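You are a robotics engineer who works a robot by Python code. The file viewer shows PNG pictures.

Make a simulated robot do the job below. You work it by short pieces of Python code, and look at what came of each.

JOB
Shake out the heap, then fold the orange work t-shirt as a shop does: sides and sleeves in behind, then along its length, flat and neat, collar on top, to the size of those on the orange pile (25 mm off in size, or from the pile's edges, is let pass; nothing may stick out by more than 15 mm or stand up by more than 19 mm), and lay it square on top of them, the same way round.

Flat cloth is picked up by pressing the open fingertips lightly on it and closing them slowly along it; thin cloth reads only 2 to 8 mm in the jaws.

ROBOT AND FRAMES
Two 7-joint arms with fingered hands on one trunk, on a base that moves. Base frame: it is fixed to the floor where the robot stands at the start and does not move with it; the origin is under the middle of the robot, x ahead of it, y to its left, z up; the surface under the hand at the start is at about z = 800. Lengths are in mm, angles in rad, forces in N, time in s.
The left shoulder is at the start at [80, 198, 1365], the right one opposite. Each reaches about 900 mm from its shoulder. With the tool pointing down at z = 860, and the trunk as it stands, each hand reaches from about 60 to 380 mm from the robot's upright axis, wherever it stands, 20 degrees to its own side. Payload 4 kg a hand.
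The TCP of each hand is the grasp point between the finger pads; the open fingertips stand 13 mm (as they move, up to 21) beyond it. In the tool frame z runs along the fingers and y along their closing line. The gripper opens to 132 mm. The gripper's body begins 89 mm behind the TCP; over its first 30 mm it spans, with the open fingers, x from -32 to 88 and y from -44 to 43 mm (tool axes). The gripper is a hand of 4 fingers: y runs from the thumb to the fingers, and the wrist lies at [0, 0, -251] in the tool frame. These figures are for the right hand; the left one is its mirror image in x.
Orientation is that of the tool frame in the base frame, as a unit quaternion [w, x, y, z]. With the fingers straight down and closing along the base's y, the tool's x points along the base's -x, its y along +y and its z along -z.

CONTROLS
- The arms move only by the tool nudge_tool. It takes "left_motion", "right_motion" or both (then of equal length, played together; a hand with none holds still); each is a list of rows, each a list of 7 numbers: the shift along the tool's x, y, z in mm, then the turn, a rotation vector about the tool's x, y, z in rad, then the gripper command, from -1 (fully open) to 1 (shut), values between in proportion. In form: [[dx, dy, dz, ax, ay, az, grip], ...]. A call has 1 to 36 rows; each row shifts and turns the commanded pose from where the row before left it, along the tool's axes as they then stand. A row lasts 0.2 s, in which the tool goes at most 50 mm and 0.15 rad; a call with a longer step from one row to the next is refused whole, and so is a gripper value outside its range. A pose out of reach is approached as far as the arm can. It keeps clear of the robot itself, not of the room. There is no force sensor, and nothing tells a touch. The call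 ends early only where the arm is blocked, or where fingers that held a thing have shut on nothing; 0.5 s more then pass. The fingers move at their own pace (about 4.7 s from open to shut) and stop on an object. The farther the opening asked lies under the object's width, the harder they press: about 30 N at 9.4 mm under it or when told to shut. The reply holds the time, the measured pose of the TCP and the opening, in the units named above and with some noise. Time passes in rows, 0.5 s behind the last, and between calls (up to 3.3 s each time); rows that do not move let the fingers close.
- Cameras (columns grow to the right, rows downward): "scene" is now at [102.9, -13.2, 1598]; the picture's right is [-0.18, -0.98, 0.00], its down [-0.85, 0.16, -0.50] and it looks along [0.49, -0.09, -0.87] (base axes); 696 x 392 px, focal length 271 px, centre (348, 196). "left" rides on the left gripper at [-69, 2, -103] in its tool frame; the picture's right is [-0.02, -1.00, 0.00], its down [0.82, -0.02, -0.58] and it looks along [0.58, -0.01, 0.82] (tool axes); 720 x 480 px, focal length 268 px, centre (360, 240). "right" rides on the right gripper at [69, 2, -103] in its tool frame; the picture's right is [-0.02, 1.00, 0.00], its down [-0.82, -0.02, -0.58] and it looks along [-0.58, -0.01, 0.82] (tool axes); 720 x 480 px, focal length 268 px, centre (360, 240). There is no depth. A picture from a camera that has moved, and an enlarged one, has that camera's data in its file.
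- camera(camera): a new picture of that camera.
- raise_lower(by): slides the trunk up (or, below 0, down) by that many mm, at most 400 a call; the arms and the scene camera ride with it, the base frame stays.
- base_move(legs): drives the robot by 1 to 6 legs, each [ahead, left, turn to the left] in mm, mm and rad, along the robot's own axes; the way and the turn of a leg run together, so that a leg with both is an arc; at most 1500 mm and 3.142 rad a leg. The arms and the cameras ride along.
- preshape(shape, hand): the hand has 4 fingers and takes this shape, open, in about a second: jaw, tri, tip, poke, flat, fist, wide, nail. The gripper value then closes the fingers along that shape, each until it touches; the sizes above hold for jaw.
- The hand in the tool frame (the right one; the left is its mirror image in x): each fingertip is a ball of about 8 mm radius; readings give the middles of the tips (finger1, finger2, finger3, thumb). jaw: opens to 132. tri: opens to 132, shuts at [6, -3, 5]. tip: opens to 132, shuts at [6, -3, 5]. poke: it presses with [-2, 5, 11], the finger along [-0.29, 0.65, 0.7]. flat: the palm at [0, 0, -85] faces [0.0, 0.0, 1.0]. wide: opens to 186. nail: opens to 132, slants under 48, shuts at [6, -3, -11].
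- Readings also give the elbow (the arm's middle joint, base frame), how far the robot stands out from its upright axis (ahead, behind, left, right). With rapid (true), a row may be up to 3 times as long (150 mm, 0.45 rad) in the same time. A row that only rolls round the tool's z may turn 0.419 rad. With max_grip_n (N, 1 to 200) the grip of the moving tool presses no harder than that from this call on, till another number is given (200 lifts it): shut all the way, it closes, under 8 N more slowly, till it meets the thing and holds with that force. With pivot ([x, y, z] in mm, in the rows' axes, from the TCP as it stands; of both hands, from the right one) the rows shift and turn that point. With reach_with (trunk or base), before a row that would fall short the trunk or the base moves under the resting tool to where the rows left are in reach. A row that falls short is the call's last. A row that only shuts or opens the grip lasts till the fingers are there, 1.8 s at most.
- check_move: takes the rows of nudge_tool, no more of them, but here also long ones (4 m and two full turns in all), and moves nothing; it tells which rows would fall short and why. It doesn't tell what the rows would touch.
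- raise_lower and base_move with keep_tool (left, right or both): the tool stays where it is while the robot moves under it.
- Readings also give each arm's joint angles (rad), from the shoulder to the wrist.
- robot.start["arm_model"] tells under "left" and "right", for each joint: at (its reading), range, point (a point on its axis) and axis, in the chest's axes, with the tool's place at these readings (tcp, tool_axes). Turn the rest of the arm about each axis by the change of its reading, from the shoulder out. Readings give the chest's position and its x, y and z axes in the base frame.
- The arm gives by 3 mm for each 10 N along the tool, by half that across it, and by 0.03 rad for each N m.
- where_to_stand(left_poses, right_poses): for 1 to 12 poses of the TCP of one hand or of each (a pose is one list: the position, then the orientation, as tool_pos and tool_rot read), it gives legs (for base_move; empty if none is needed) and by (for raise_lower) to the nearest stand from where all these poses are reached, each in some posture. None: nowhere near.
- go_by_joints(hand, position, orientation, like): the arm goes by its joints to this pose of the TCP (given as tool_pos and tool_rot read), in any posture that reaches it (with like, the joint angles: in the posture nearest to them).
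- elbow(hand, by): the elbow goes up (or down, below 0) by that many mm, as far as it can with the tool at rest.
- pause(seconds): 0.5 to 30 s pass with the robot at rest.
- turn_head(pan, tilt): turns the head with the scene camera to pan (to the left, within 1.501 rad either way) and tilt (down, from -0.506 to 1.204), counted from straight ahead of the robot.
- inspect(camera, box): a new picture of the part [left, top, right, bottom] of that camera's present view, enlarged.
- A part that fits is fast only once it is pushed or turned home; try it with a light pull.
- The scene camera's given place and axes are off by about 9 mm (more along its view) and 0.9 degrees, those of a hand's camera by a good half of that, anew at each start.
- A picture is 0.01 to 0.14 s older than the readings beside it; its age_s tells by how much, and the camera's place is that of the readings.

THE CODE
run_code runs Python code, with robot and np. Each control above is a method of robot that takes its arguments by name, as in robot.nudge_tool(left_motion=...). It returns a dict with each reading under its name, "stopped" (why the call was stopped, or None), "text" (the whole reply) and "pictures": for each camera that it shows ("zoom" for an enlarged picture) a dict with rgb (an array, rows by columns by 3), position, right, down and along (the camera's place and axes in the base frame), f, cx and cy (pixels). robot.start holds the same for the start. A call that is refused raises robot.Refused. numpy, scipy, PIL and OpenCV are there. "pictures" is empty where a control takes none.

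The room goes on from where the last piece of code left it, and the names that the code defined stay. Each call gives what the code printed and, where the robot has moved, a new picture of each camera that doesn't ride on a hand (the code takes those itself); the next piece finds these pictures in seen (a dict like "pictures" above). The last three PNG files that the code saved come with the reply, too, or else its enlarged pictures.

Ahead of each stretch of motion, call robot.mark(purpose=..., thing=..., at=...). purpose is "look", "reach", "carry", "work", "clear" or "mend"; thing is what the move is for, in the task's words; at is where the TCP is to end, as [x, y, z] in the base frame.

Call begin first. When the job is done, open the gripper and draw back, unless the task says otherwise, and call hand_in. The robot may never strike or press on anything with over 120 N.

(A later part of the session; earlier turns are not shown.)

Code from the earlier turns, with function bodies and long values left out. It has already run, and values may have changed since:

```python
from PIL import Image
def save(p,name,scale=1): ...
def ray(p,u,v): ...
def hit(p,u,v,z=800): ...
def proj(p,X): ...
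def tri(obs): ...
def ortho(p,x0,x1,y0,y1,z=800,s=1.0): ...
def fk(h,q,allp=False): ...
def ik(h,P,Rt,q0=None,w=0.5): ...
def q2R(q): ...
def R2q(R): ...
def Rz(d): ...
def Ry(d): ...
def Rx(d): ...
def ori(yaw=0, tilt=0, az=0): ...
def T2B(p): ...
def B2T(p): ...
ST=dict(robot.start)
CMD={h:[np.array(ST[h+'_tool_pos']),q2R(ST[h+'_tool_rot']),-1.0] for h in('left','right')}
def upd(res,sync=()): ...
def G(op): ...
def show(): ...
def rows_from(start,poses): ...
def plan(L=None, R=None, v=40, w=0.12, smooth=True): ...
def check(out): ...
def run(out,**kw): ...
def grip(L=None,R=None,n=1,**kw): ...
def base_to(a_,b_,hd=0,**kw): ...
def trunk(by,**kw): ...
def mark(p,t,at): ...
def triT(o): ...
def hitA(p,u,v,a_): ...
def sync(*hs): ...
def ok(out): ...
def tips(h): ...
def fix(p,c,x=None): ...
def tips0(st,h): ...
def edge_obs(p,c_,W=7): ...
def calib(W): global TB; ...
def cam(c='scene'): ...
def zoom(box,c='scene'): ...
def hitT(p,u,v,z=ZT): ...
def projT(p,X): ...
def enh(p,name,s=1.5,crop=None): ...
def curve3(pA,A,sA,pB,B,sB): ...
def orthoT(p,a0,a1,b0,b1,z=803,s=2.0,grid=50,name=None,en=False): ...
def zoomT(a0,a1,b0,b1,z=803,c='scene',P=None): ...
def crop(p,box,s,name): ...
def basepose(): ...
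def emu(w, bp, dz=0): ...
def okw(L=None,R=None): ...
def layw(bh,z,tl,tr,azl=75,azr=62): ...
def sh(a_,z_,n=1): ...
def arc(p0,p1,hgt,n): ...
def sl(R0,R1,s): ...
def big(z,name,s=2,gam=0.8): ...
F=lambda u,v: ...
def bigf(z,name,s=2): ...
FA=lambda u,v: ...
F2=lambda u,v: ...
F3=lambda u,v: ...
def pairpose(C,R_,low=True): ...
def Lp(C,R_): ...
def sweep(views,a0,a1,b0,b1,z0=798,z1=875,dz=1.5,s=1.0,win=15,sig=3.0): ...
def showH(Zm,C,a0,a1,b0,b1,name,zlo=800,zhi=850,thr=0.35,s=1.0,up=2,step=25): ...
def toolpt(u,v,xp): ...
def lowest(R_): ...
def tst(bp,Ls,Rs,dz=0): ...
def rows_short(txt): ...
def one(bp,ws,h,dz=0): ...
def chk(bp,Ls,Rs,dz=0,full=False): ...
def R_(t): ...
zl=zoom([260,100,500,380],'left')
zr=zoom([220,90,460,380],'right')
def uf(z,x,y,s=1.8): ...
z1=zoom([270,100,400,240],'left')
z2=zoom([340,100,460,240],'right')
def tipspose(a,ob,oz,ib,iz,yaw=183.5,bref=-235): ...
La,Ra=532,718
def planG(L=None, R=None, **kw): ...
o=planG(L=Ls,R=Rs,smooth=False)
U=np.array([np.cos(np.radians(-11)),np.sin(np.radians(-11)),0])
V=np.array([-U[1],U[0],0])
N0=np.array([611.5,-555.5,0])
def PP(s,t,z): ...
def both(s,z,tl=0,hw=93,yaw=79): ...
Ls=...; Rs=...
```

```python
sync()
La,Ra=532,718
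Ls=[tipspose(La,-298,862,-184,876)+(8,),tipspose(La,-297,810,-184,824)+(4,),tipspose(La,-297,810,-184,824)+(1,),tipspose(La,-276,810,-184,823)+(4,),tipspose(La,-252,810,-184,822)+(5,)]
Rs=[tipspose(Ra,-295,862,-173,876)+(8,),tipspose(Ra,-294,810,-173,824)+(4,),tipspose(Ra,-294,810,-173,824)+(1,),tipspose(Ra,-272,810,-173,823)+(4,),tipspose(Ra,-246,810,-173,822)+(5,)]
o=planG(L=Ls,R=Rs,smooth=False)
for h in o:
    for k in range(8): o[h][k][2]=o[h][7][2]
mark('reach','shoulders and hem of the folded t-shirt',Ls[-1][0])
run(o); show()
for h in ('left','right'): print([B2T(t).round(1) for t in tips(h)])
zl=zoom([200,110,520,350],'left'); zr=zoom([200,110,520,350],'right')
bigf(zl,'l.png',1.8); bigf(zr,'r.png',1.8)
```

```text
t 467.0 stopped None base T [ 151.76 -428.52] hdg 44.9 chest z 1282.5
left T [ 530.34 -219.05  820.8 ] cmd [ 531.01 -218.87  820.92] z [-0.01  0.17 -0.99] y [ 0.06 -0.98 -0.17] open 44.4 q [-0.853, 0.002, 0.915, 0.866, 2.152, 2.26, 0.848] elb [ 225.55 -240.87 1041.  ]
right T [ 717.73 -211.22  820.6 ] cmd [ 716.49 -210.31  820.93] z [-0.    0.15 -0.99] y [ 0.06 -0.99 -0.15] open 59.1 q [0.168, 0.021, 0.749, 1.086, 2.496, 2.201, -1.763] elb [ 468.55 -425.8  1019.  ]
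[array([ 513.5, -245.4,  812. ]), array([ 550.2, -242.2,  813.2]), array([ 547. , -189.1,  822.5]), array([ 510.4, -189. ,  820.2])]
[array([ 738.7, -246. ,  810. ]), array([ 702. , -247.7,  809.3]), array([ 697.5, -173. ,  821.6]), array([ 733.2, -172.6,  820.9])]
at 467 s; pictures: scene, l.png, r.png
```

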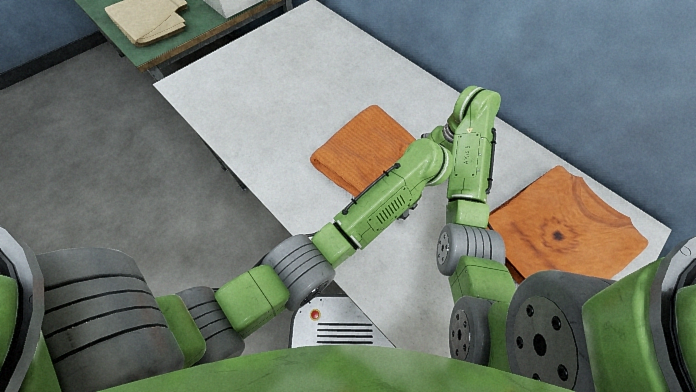

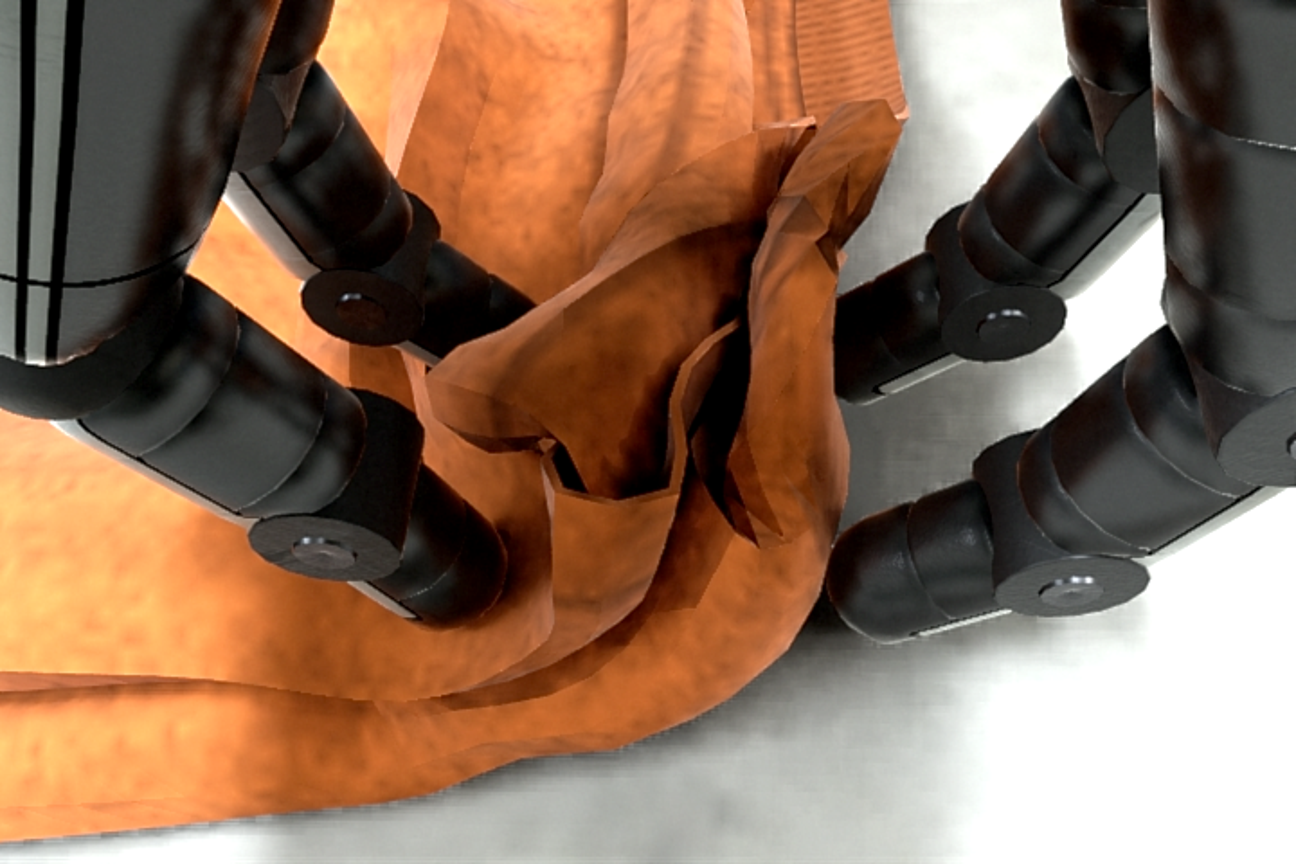

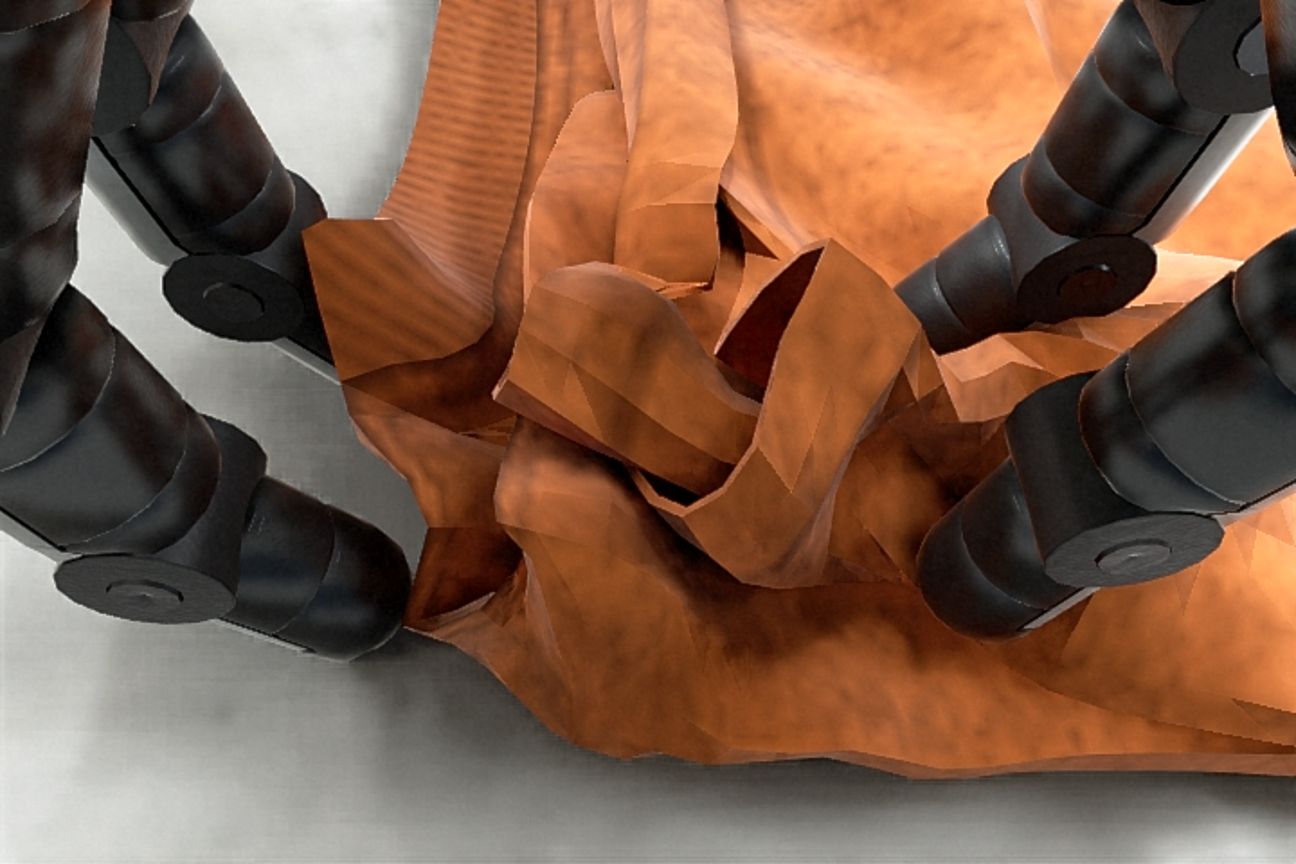

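```python
z2=zoom([360,130,480,240],'right'); bigf(z2,'r.png',1.7)
z1=zoom([270,300,450,420],'left'); bigf(z1,'l.png',1.5)
pl=cam('left'); pr=cam('right')
Image.fromarray(np.hstack([pl['rgb'],pr['rgb']]).astype('uint8')).save('h.png')
```

```text
at 467 s; pictures: r.png, l.png, h.png
```

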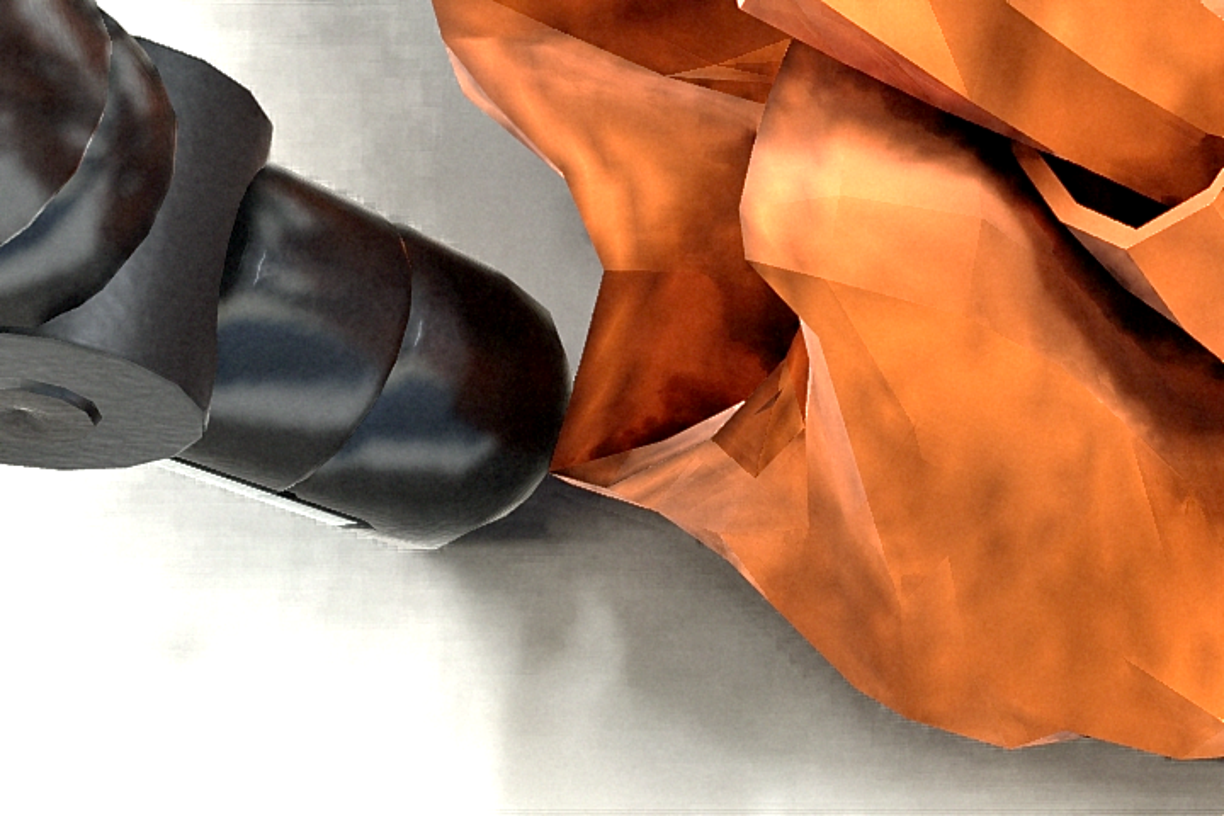

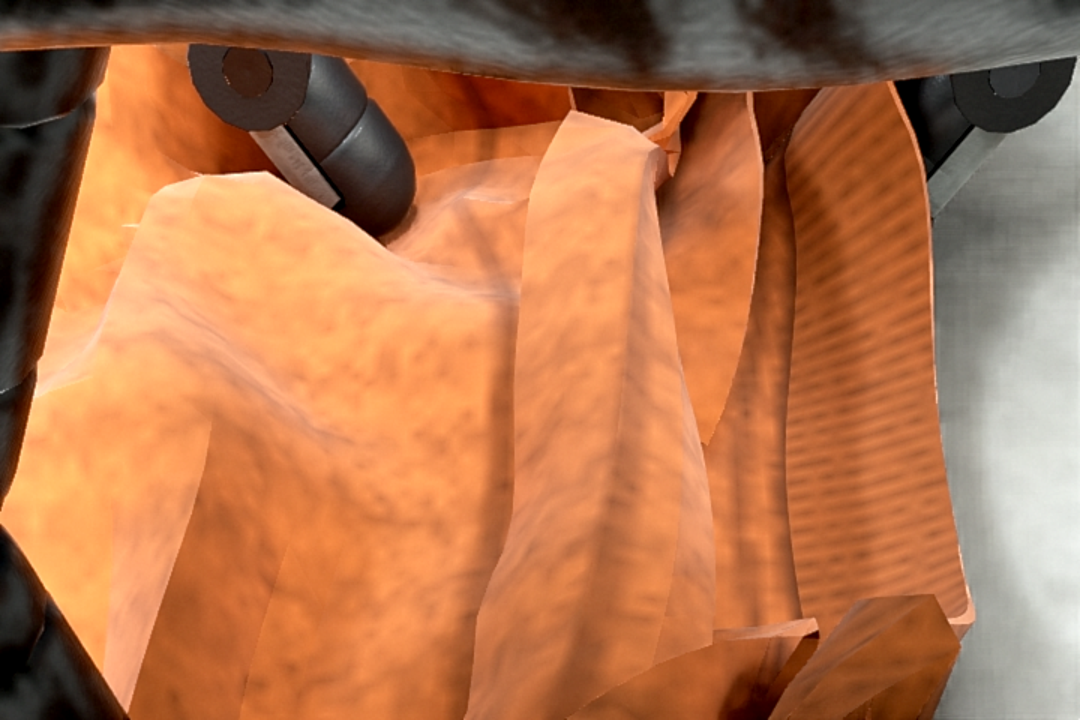

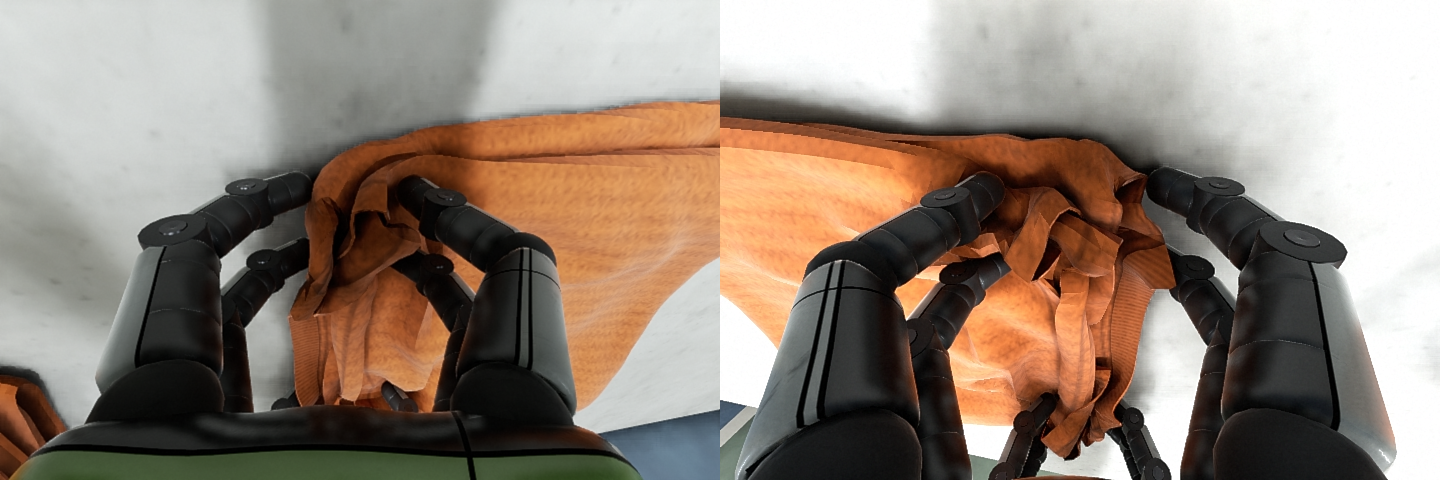

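```python
def tp3(I,span,oz,yaw):
    # I: middle between the thumb tips; the fingers lie span away, at height oz
    I=np.array(I,float); t=np.degrees(np.arcsin((I[2]-oz)/span)); R=ori(yaw,t,yaw-90)
    mid=I+R[:,1]*span/2; return (mid-5*R[:,2],R,G(span-14.7))
IR=np.array([715.0,-172.5,822]); IL=np.array([528.8,-186,822])
Rs=[tp3(IR,81,810,183)+(2,),tp3(IR,81,809.7,172)+(3,),tp3(IR,56,809.7,170)+(5,)]
Ls=[tp3(IL,59,810,183.5)+(2,),tp3(IL,59,810,183.5)+(3,),tp3(IL,44,810,183.5)+(5,)]
o=planG(L=Ls,R=Rs,smooth=False); print(ok(o),len(o['left']))
if ok(o)[0]:
    run(o); show()
    for h in ('left','right'): print([B2T(t).round(1) for t in tips(h)])
    zl=zoom([200,110,520,350],'left'); zr=zoom([200,110,520,350],'right')
    bigf(zl,'l.png',1.8); bigf(zr,'r.png',1.8)
```

```text
(True, '') 10
t 469.8 stopped None base T [ 151.76 -428.52] hdg 44.9 chest z 1282.5
left T [ 529.42 -208.88  821.  ] cmd [ 530.18 -208.49  820.81] z [-0.01  0.27 -0.96] y [ 0.06 -0.96 -0.27] open 28.3 q [-0.887, 0.005, 0.913, 0.843, 2.051, 2.251, 0.867] elb [ 226.26 -245.92 1041.  ]
right T [ 710.64 -201.31  821.1 ] cmd [ 710.07 -200.48  820.73] z [ 0.04  0.21 -0.98] y [-0.17 -0.96 -0.22] open 42.0 q [0.152, -0.023, 0.71, 1.197, 2.557, 2.129, -1.468] elb [ 454.12 -432.99 1008.  ]
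[array([ 512.6, -229.6,  810.2]), array([ 547.7, -228.7,  809.9]), array([ 545.8, -184.9,  822. ]), array([ 510.1, -187.3,  821.9])]
[array([ 723.6, -230.5,  809.2]), array([ 688.7, -224.9,  810.1]), array([ 697.9, -167.2,  822.6]), array([ 733.8, -175. ,  822.6])]
at 470 s; pictures: scene, l.png, r.png
```

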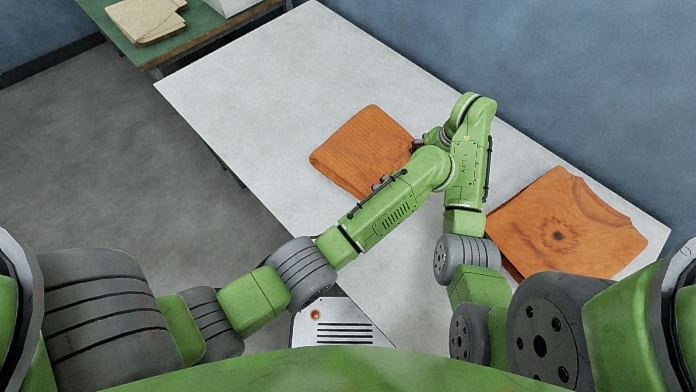

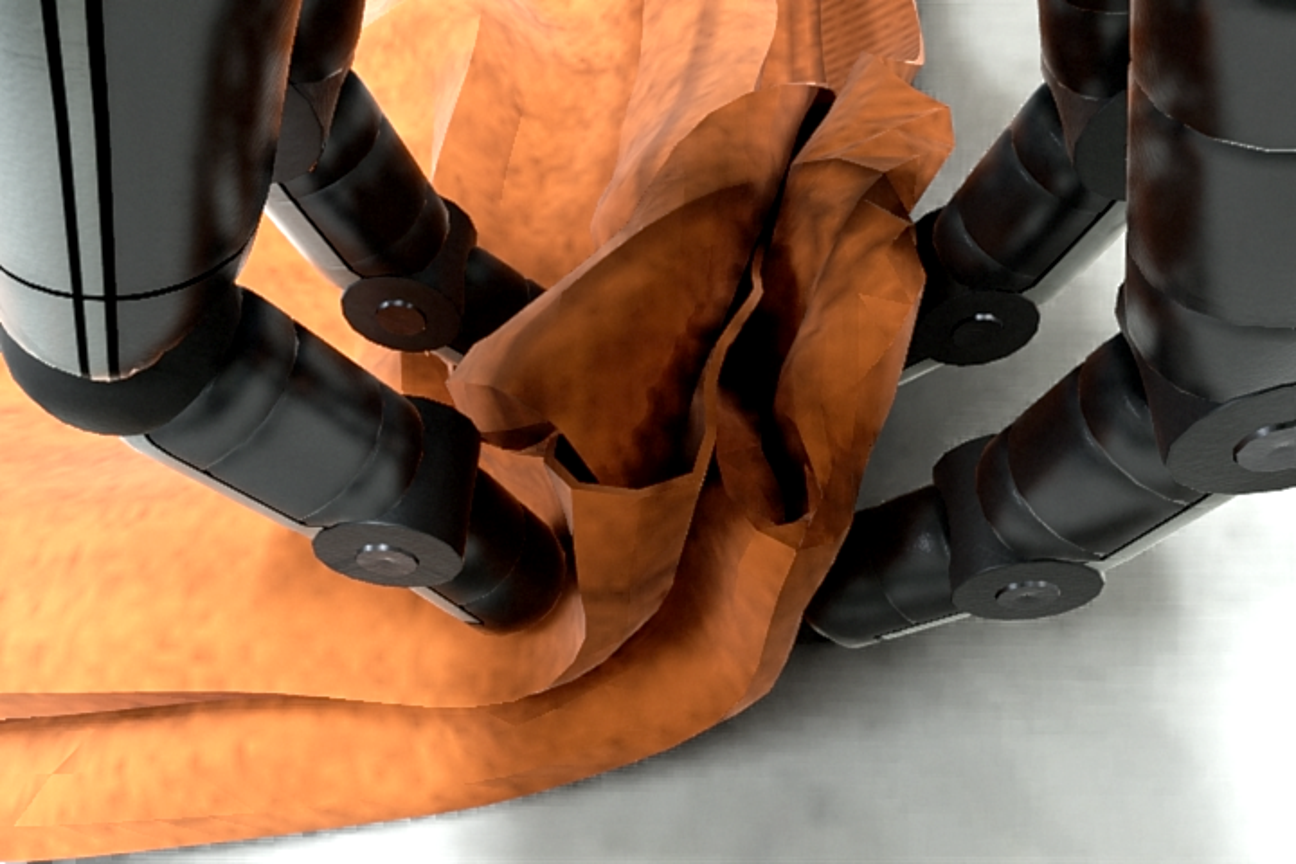

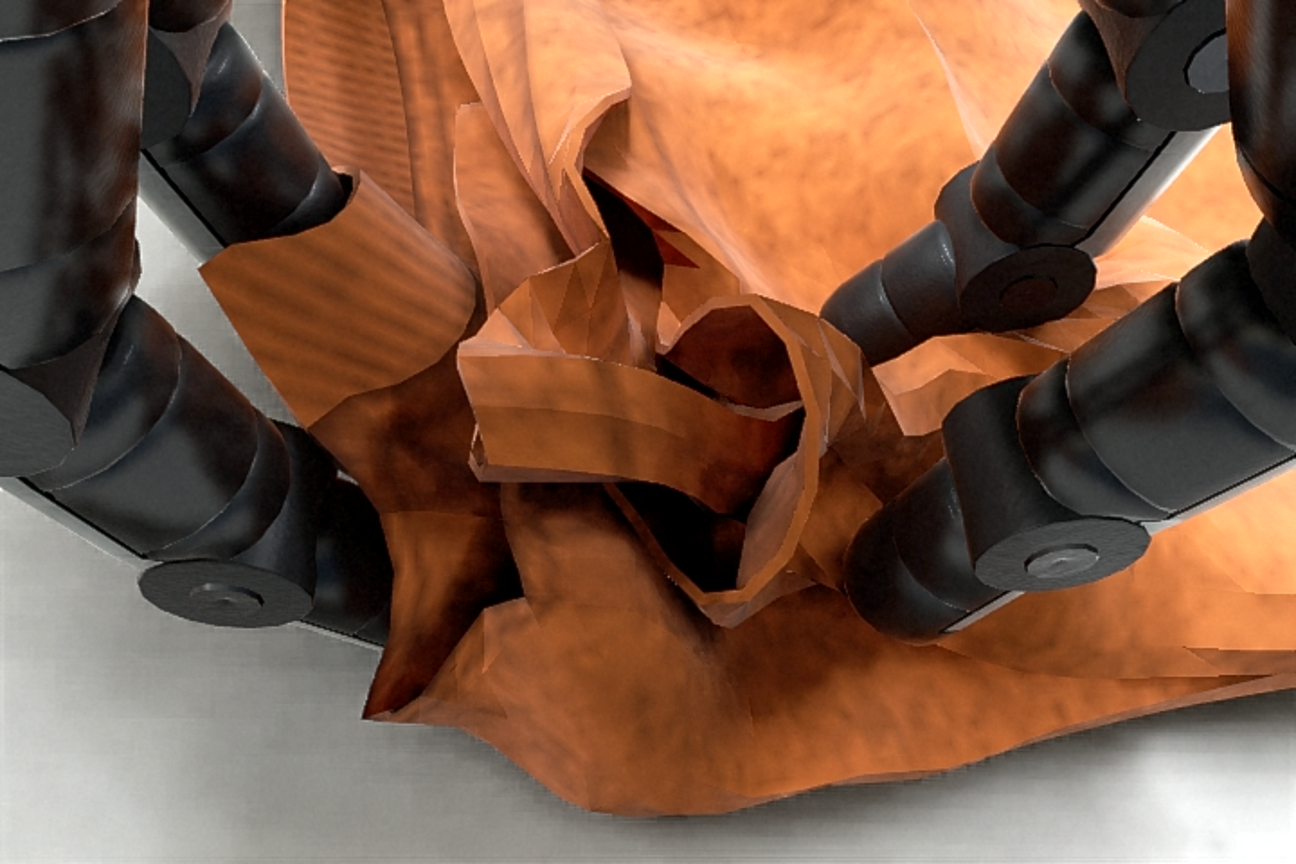

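```python
IR=np.array([715.0,-172,821.5]); IL=np.array([528.8,-186,821.5])
Rs=[tp3(IR,38,810,176)+(4,),tp3(IR+[0,-2,-1],28,812,181)+(3,)]
Ls=[tp3(IL,35,810.5,183.5)+(4,),tp3(IL+[0,-1,-1],28,812,183.5)+(3,)]
o=planG(L=Ls,R=Rs,smooth=False); print(ok(o),len(o['left']))
if ok(o)[0]:
    run(o,max_grip_n=15); grip(L=1,R=1,n=1,max_grip_n=15); show()
    for h in ('left','right'): print([B2T(t).round(1) for t in tips(h)])
    zl=zoom([200,110,520,350],'left'); zr=zoom([200,110,520,350],'right')
    bigf(zl,'l.png',1.8); bigf(zr,'r.png',1.8)
```

```text
(True, '') 7
t 472.8 stopped None base T [ 151.73 -428.43] hdg 44.9 chest z 1282.5
left T [ 529.5  -202.18  822.2 ] cmd [ 529.71 -201.83  821.01] z [-0.02  0.3  -0.95] y [ 0.06 -0.95 -0.3 ] open 10.5 q [-0.887, 0.009, 0.913, 0.834, 2.023, 2.251, 0.862] elb [ 227.21 -245.59 1042.  ]
right T [ 715.96 -189.58  821.2 ] cmd [ 715.26 -188.85  821.01] z [-0.    0.3  -0.95] y [ 0.02 -0.95 -0.3 ] open 11.9 q [0.194, 0.01, 0.682, 1.168, 2.697, 2.079, -1.653] elb [ 462.99 -434.12 1009.  ]
[array([ 511.8, -211. ,  816.8]), array([ 547.3, -210.2,  816.5]), array([ 546.4, -189.8,  821.9]), array([ 510. , -191.7,  822.2])]
[array([ 734.8, -195.9,  816.5]), array([ 697.9, -196.7,  816.1]), array([ 697.7, -179.7,  821.8]), array([ 735.1, -177.9,  820. ])]
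at 473 s; pictures: scene, l.png, r.png
```

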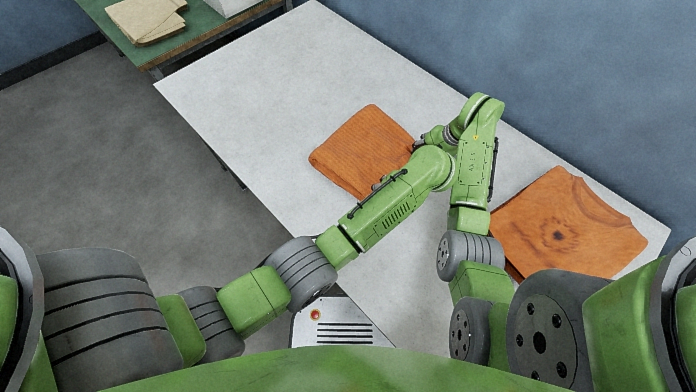

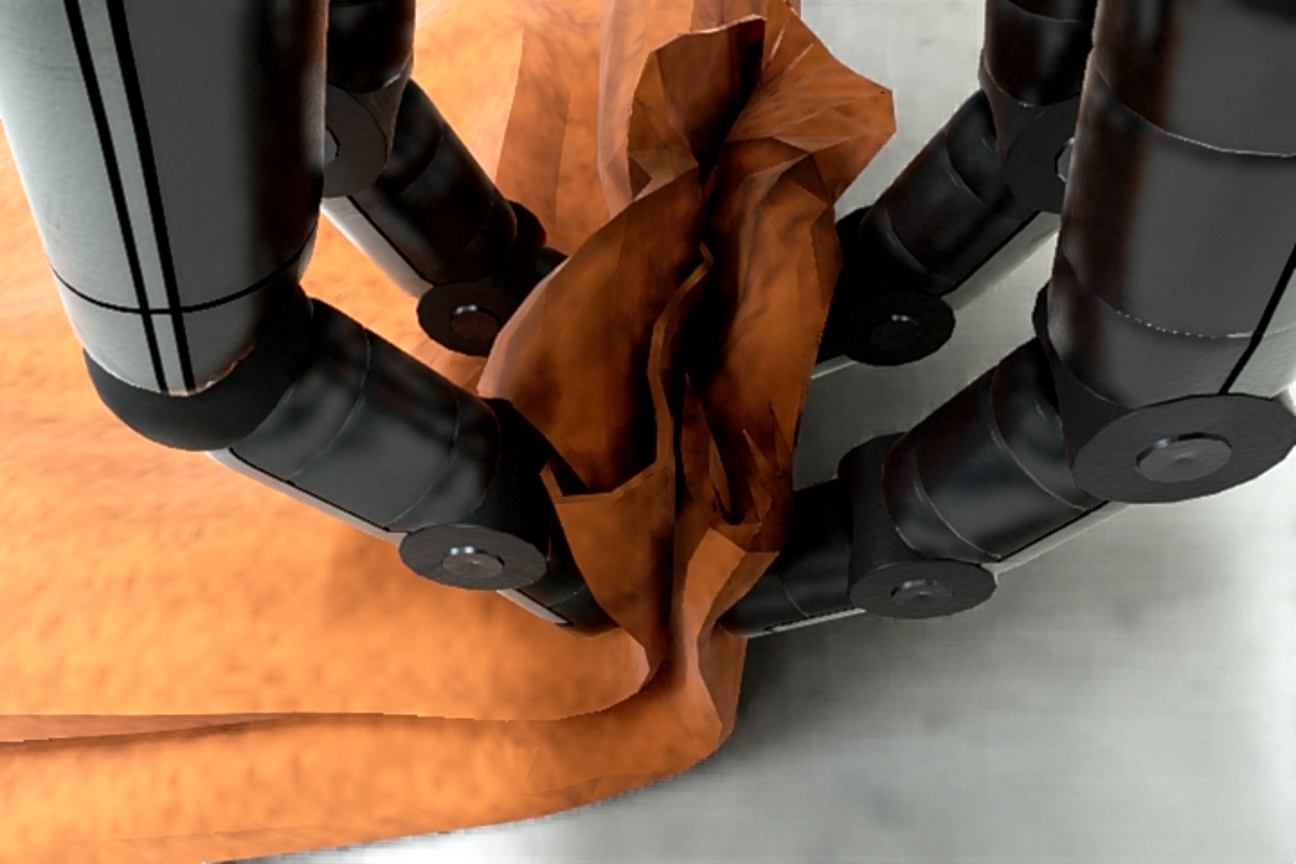

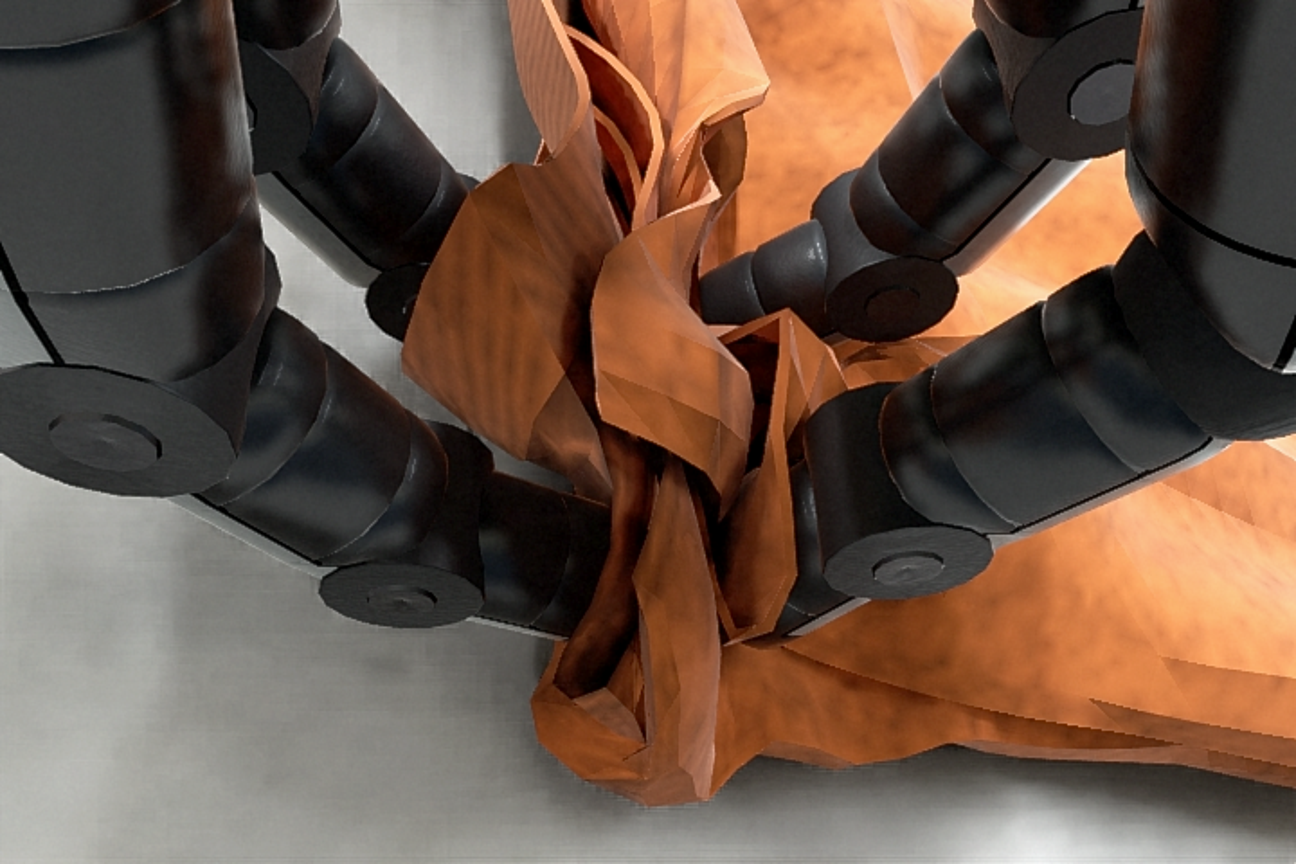

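```python
Ls=[((529,-198,845),ori(183.5,15,93.5),1,2),((527,-170,905),ori(183.5,10,93.5),1,3),((524,-120,965),ori(183.5,6,93.5),1,3)]
Rs=[((715,-186,845),ori(183,15,93.5),1,2),((713.5,-158,905),ori(183.5,10,93.5),1,3),((711,-108,965),ori(183.5,6,93.5),1,3)]
o=plan(L=Ls,R=Rs); print(ok(o),len(o['left']))
if ok(o)[0]:
    mark('carry','folded orange t-shirt',PP(240,0,890))
    if run(o):
        trunk(150); show()
        pl=cam('left'); pr=cam('right')
        Image.fromarray(np.hstack([pl['rgb'],pr['rgb']]).astype('uint8')).save('h.png')
        z=zoom([280,40,520,260]); big(z,'z.png',1.6)
```

```text
(True, '') 8
t 477.4 stopped None base T [ 151.76 -428.52] hdg 44.9 chest z 1428.5
left T [ 523.6 -120.2 1111.2] cmd [ 523.6 -120.2 1111.2] z [-0.01  0.11 -0.99] y [ 0.06 -0.99 -0.11] open 9.4 q [-0.604, -0.031, 1.435, 0.597, 1.941, 2.623, 0.325] elb [ 234.71 -200.56 1268.  ]
right T [ 711.31 -108.13 1110.9 ] cmd [ 711.31 -108.13 1110.9 ] z [-0.    0.11 -0.99] y [ 0.07 -0.99 -0.11] open 11.5 q [-0.023, 0.354, 0.934, 0.745, 2.192, 2.559, -1.831] elb [ 508.06 -345.16 1259.  ]
at 478 s; pictures: scene, h.png, z.png
```

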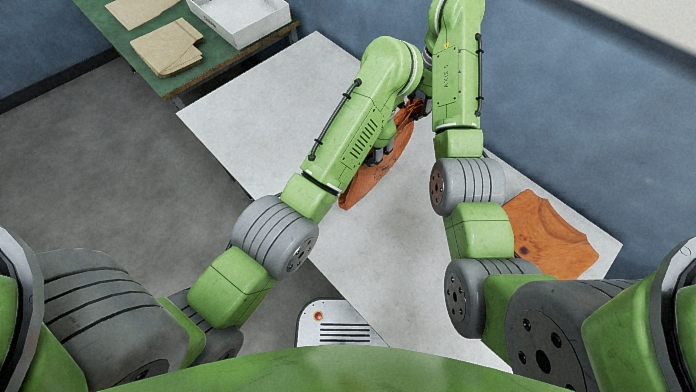

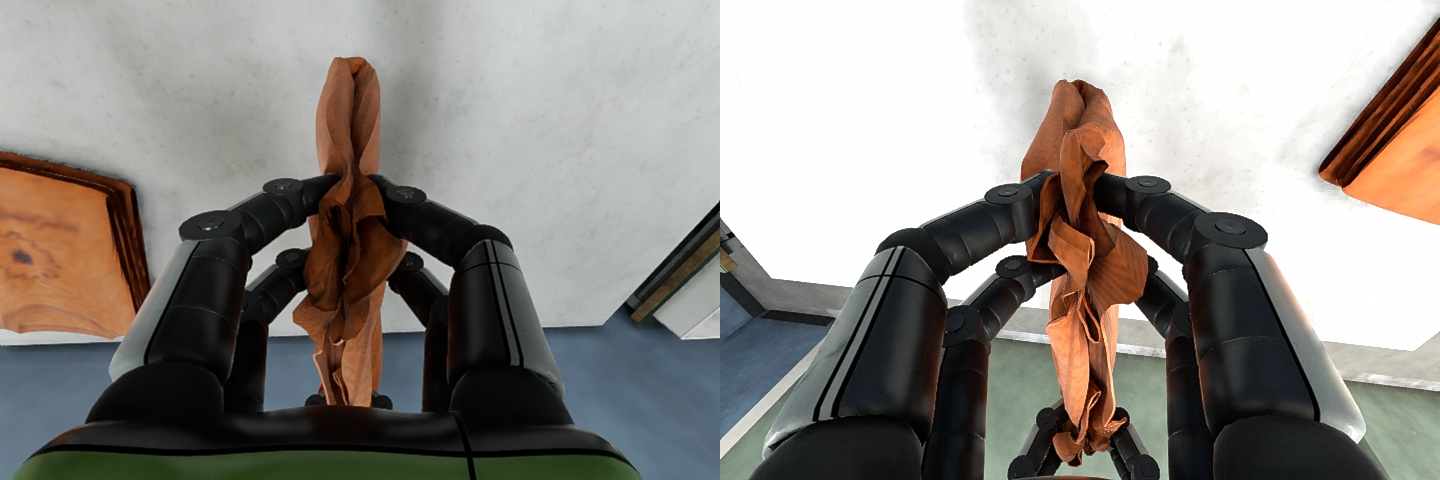

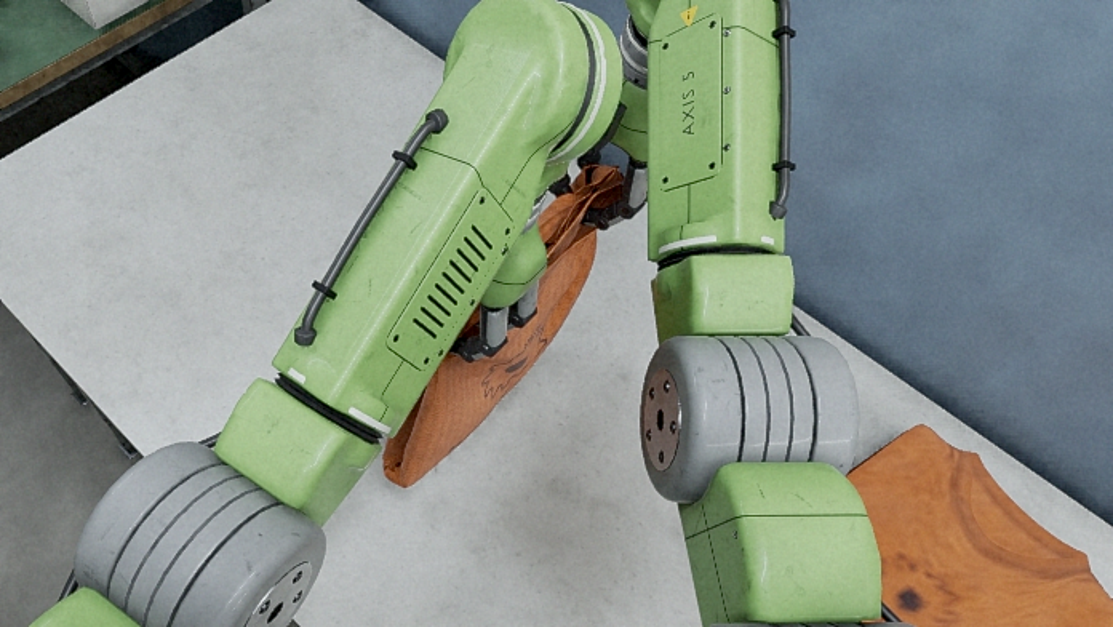

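```python
print(triT([(z,398/1.6,486/1.6),(pl,350,58)]))
bp=(215,-468,-11)
def carry_wp(n=4):
    cL=B2T(CMD['left'][0]); cR=B2T(CMD['right'][0]); m0=(cL+cR)/2; hw=np.linalg.norm(cL-cR)/2
    az0=np.degrees(np.arctan2(*(cL-cR)[[1,0]]))%360
    e=emu((PP(5,0,1138),ori(79,8,-11),1),bp); m1=e[0]; az1=79+basepose()[2]-bp[2]
    Ls=[];Rs=[]
    for i in range(1,n+1):
        s=i/n; s=s*s*(3-2*s); m=m0+(m1-m0)*s; az=az0+(az1-az0)*s; d=Rz(az)@np.array([hw,0,0]); R=ori(az,6+2*s,az-90)
        Ls.append((m+d,R,1,1)); Rs.append((m-d,R,1,1))
    print(hw,az0,az1,m0,m1); return Ls,Rs
Ls,Rs=carry_wp(14)
o=plan(L=Ls,R=Rs,smooth=False); print(ok(o))
```

```text
(array([ 458.67, -104.25,  828.29]), array([3.6, 3.6]))
94.04512214889193 183.68076652980056 134.90391766283471 [ 617.46 -114.16 1111.05] [ 450.03 -145.7  1138.  ]
(False, 'left hand would fall short: row 13 (row 13: joint 3, 6 at its end (1 is at the shoulder); short by 6.0 mm and 0.035 rad; no clear posture reaches the  | right hand would fall short: row 13 (row 13: joint 3, 6 at its end (1 is at the shoulder); short by 11.0 mm and 0.035 rad; no clear posture reaches th')
at 480 s; pictures: scene
```

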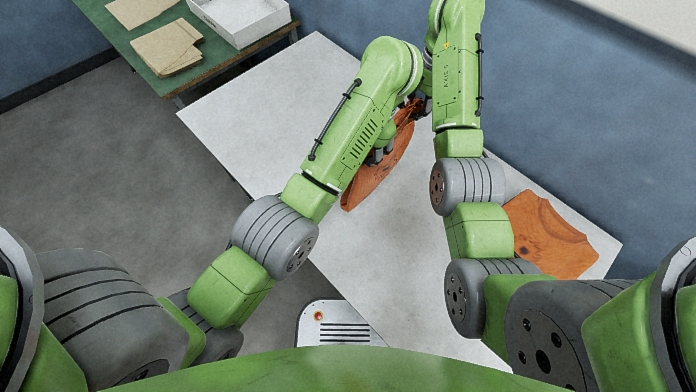

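```python
mark('carry','folded orange t-shirt',PP(5,0,1150))
bp=(205,-466,-11)
def carry_wp(n,z):
    cL=B2T(CMD['left'][0]); cR=B2T(CMD['right'][0]); m0=(cL+cR)/2; hw=np.linalg.norm(cL-cR)/2
    az0=np.degrees(np.arctan2(*(cL-cR)[[1,0]]))%360
    e=emu((PP(5,0,z),ori(79,8,-11),1),bp); m1=e[0]; az1=79+basepose()[2]-bp[2]
    Ls=[];Rs=[]
    for i in range(1,n+1):
        s=i/n; s=s*s*(3-2*s); m=m0+(m1-m0)*s; az=az0+(az1-az0)*s; d=Rz(az)@np.array([hw,0,0]); R=ori(az,6+2*s,az-90)
        Ls.append((m+d,R,1,1)); Rs.append((m-d,R,1,1))
    return Ls,Rs
trunk(42); show()
Ls,Rs=carry_wp(14,1150)
o=plan(L=Ls,R=Rs,smooth=False); print(ok(o))
if ok(o)[0] and run(o):
    show()
    pl=cam('left'); pr=cam('right')
    Image.fromarray(np.hstack([pl['rgb'],pr['rgb']]).astype('uint8')).save('h.png')
    z=zoom([230,80,490,300]); big(z,'z.png',1.6)
```

```text
t 480.0 stopped None base T [ 151.76 -428.52] hdg 44.9 chest z 1428.4
left T [ 523.86 -120.32 1111.6 ] cmd [ 523.86 -120.32 1111.6 ] z [-0.01  0.11 -0.99] y [ 0.06 -0.99 -0.11] open 9.4 q [-0.606, -0.03, 1.436, 0.595, 1.939, 2.625, 0.325] elb [ 234.71 -200.56 1269.  ]
right T [ 711.43 -108.19 1111.3 ] cmd [ 711.43 -108.19 1111.3 ] z [-0.    0.11 -0.99] y [ 0.07 -0.99 -0.11] open 11.5 q [-0.023, 0.354, 0.935, 0.745, 2.19, 2.56, -1.833] elb [ 508.06 -345.16 1259.  ]
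(False, 'left hand would fall short: row 10, 12 (row 10: joint 3, 6 at its end (1 is at the shoulder); short by 8.0 mm and 0.035 rad; no clear posture reaches  | right hand would fall short: row 11, 12, 14 (row 11: joint 3, 6 at its end (1 is at the shoulder); short by 8.0 mm and 0.017 rad; no clear posture rea')
at 480 s; pictures: scene
```

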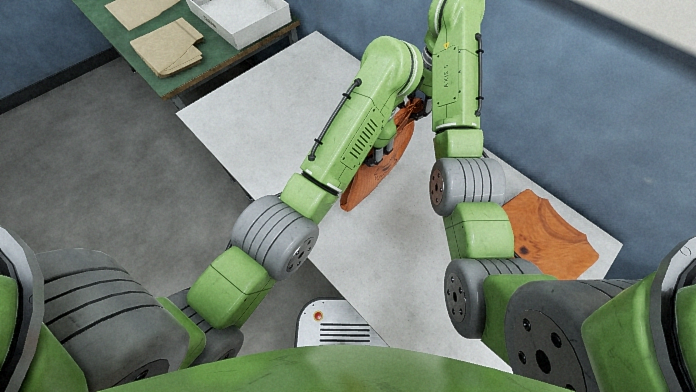

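```python
def carry_wp(n,z,bp,tl,s0=5):
    cL=B2T(CMD['left'][0]); cR=B2T(CMD['right'][0]); m0=(cL+cR)/2; hw=np.linalg.norm(cL-cR)/2
    az0=np.degrees(np.arctan2(*(cL-cR)[[1,0]]))%360
    e=emu((PP(s0,0,z),ori(79,8,-11),1),bp); m1=e[0]; az1=79+basepose()[2]-bp[2]
    Ls=[];Rs=[]
    for i in range(1,n+1):
        s=i/n; s=s*s*(3-2*s); m=m0+(m1-m0)*s; az=az0+(az1-az0)*s; d=Rz(az)@np.array([hw,0,0]); R=ori(az,6+(tl-6)*s,az-90)
        Ls.append((m+d,R,1,1)); Rs.append((m-d,R,1,1))
    return Ls,Rs
for ba in (130,165,200):
    for tl in (0,10,20,30):
        bp=(ba,-466+(205-ba)*0.194,-11)
        Ls,Rs=carry_wp(12,1150,bp,tl); o=plan(L=Ls,R=Rs,smooth=False); r=ok(o); print(ba,tl,r[0],rows_short(r[1]))
```

```text
130 0 False {'r': '12'}
130 10 True {}
130 20 True {}
130 30 True {}
165 0 False {'l': '8, 9, 10, 11', 'r': '9, 10, 11'}
165 10 True {}
165 20 True {}
165 30 True {}
200 0 False {'l': '7, 8, 9, 10, 11', 'r': '8, 9, 10, 11'}
200 10 False {'r': '12'}
200 20 True {}
200 30 True {}
at 480 s; pictures: scene
```

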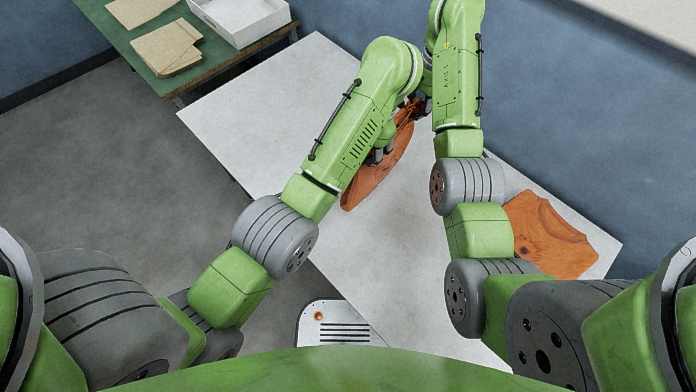

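```python
bp=(215,-468,-11)
Ls,Rs=carry_wp(14,1152,bp,22); o=plan(L=Ls,R=Rs,smooth=False); print(ok(o))
if ok(o)[0] and run(o):
    show()
    pl=cam('left'); pr=cam('right')
    Image.fromarray(np.hstack([pl['rgb'],pr['rgb']]).astype('uint8')).save('h.png')
    z=zoom([230,80,490,300]); big(z,'z.png',1.6)
```

```text
(True, '')
t 483.9 stopped None base T [ 151.76 -428.52] hdg 44.9 chest z 1430.5
left T [ 382.7   -78.43 1151.8 ] cmd [ 383.68  -79.14 1152.  ] z [ 0.27  0.26 -0.93] y [-0.66 -0.65 -0.37] open 9.1 q [-0.445, -0.932, 1.604, 1.58, 2.042, 2.433, -0.569] elb [  69.14 -230.09 1221.  ]
right T [ 515.86 -211.31 1152.5 ] cmd [ 516.37 -212.27 1152.  ] z [ 0.27  0.26 -0.93] y [-0.66 -0.66 -0.37] open 11.2 q [-0.389, -0.784, 1.417, 1.716, 1.887, 2.637, -0.801] elb [ 352.72 -500.4  1198.  ]
at 484 s; pictures: scene, h.png, z.png
```

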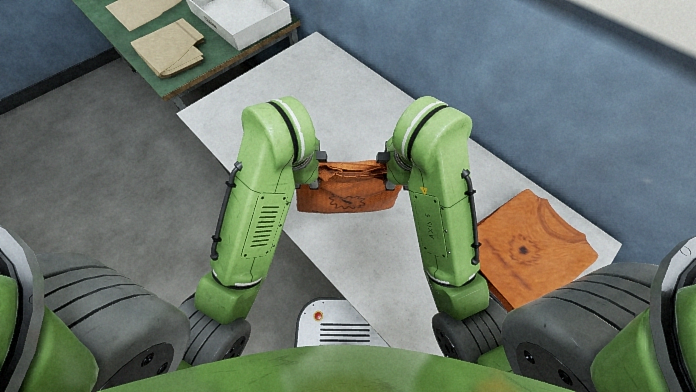

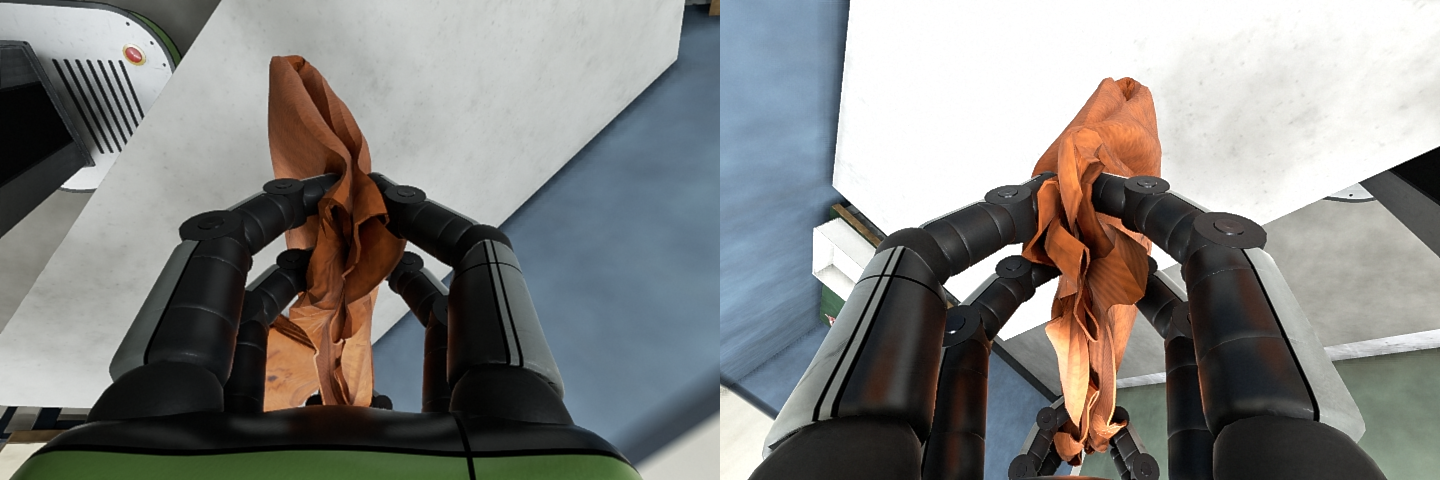

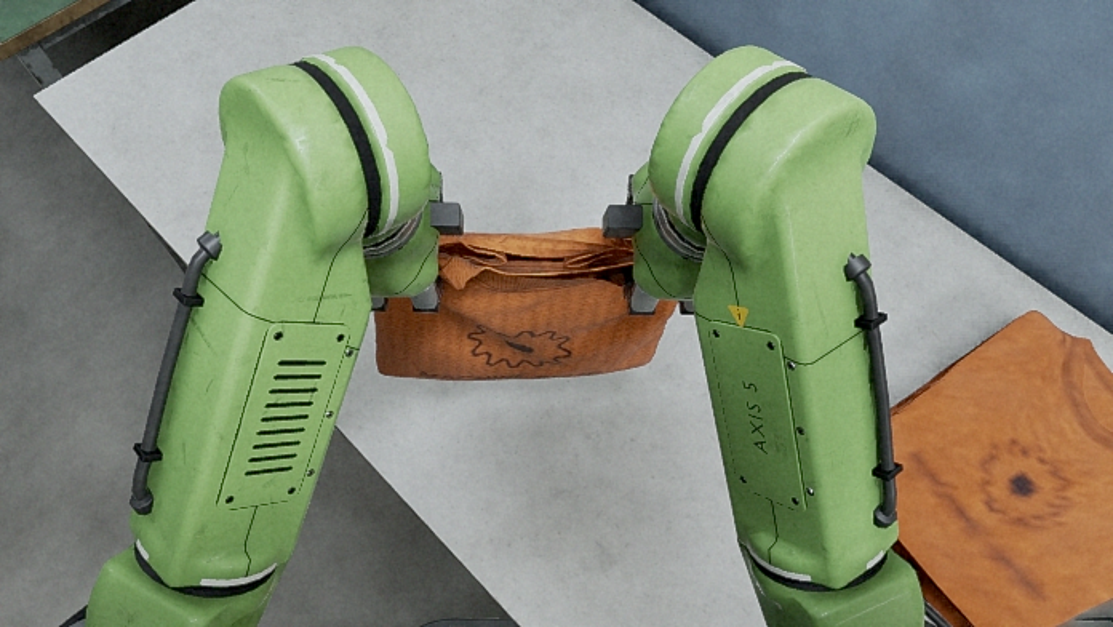

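```python
A=triT([(z,381/1.6,372/1.6),(pl,273,58)]); B=triT([(z,650/1.6,362/1.6),(pr,418,83)]); print(A,B,np.linalg.norm(A[0]-B[0]))
z1=zoom([240,30,380,150],'left'); z2=zoom([330,50,470,170],'right'); 
a=np.asarray(z1['rgb']); b=np.asarray(z2['rgb']); print(a.shape,b.shape); Image.fromarray(np.hstack([a,b]).astype('uint8')).save('h.png')
zp=zoomT(560,980,-780,-400,855); orthoT(zp,560,980,-780,-400,855,2.2,50,'o.png',True)
```

```text
(array([341.94, -29.01, 892.76]), array([0.6, 0.6])) (array([ 562.  , -214.83,  880.39]), array([4.3, 4.3])) 288.2847997466474
(480, 720, 3) (480, 720, 3)
at 484 s; pictures: h.png, o.png
```

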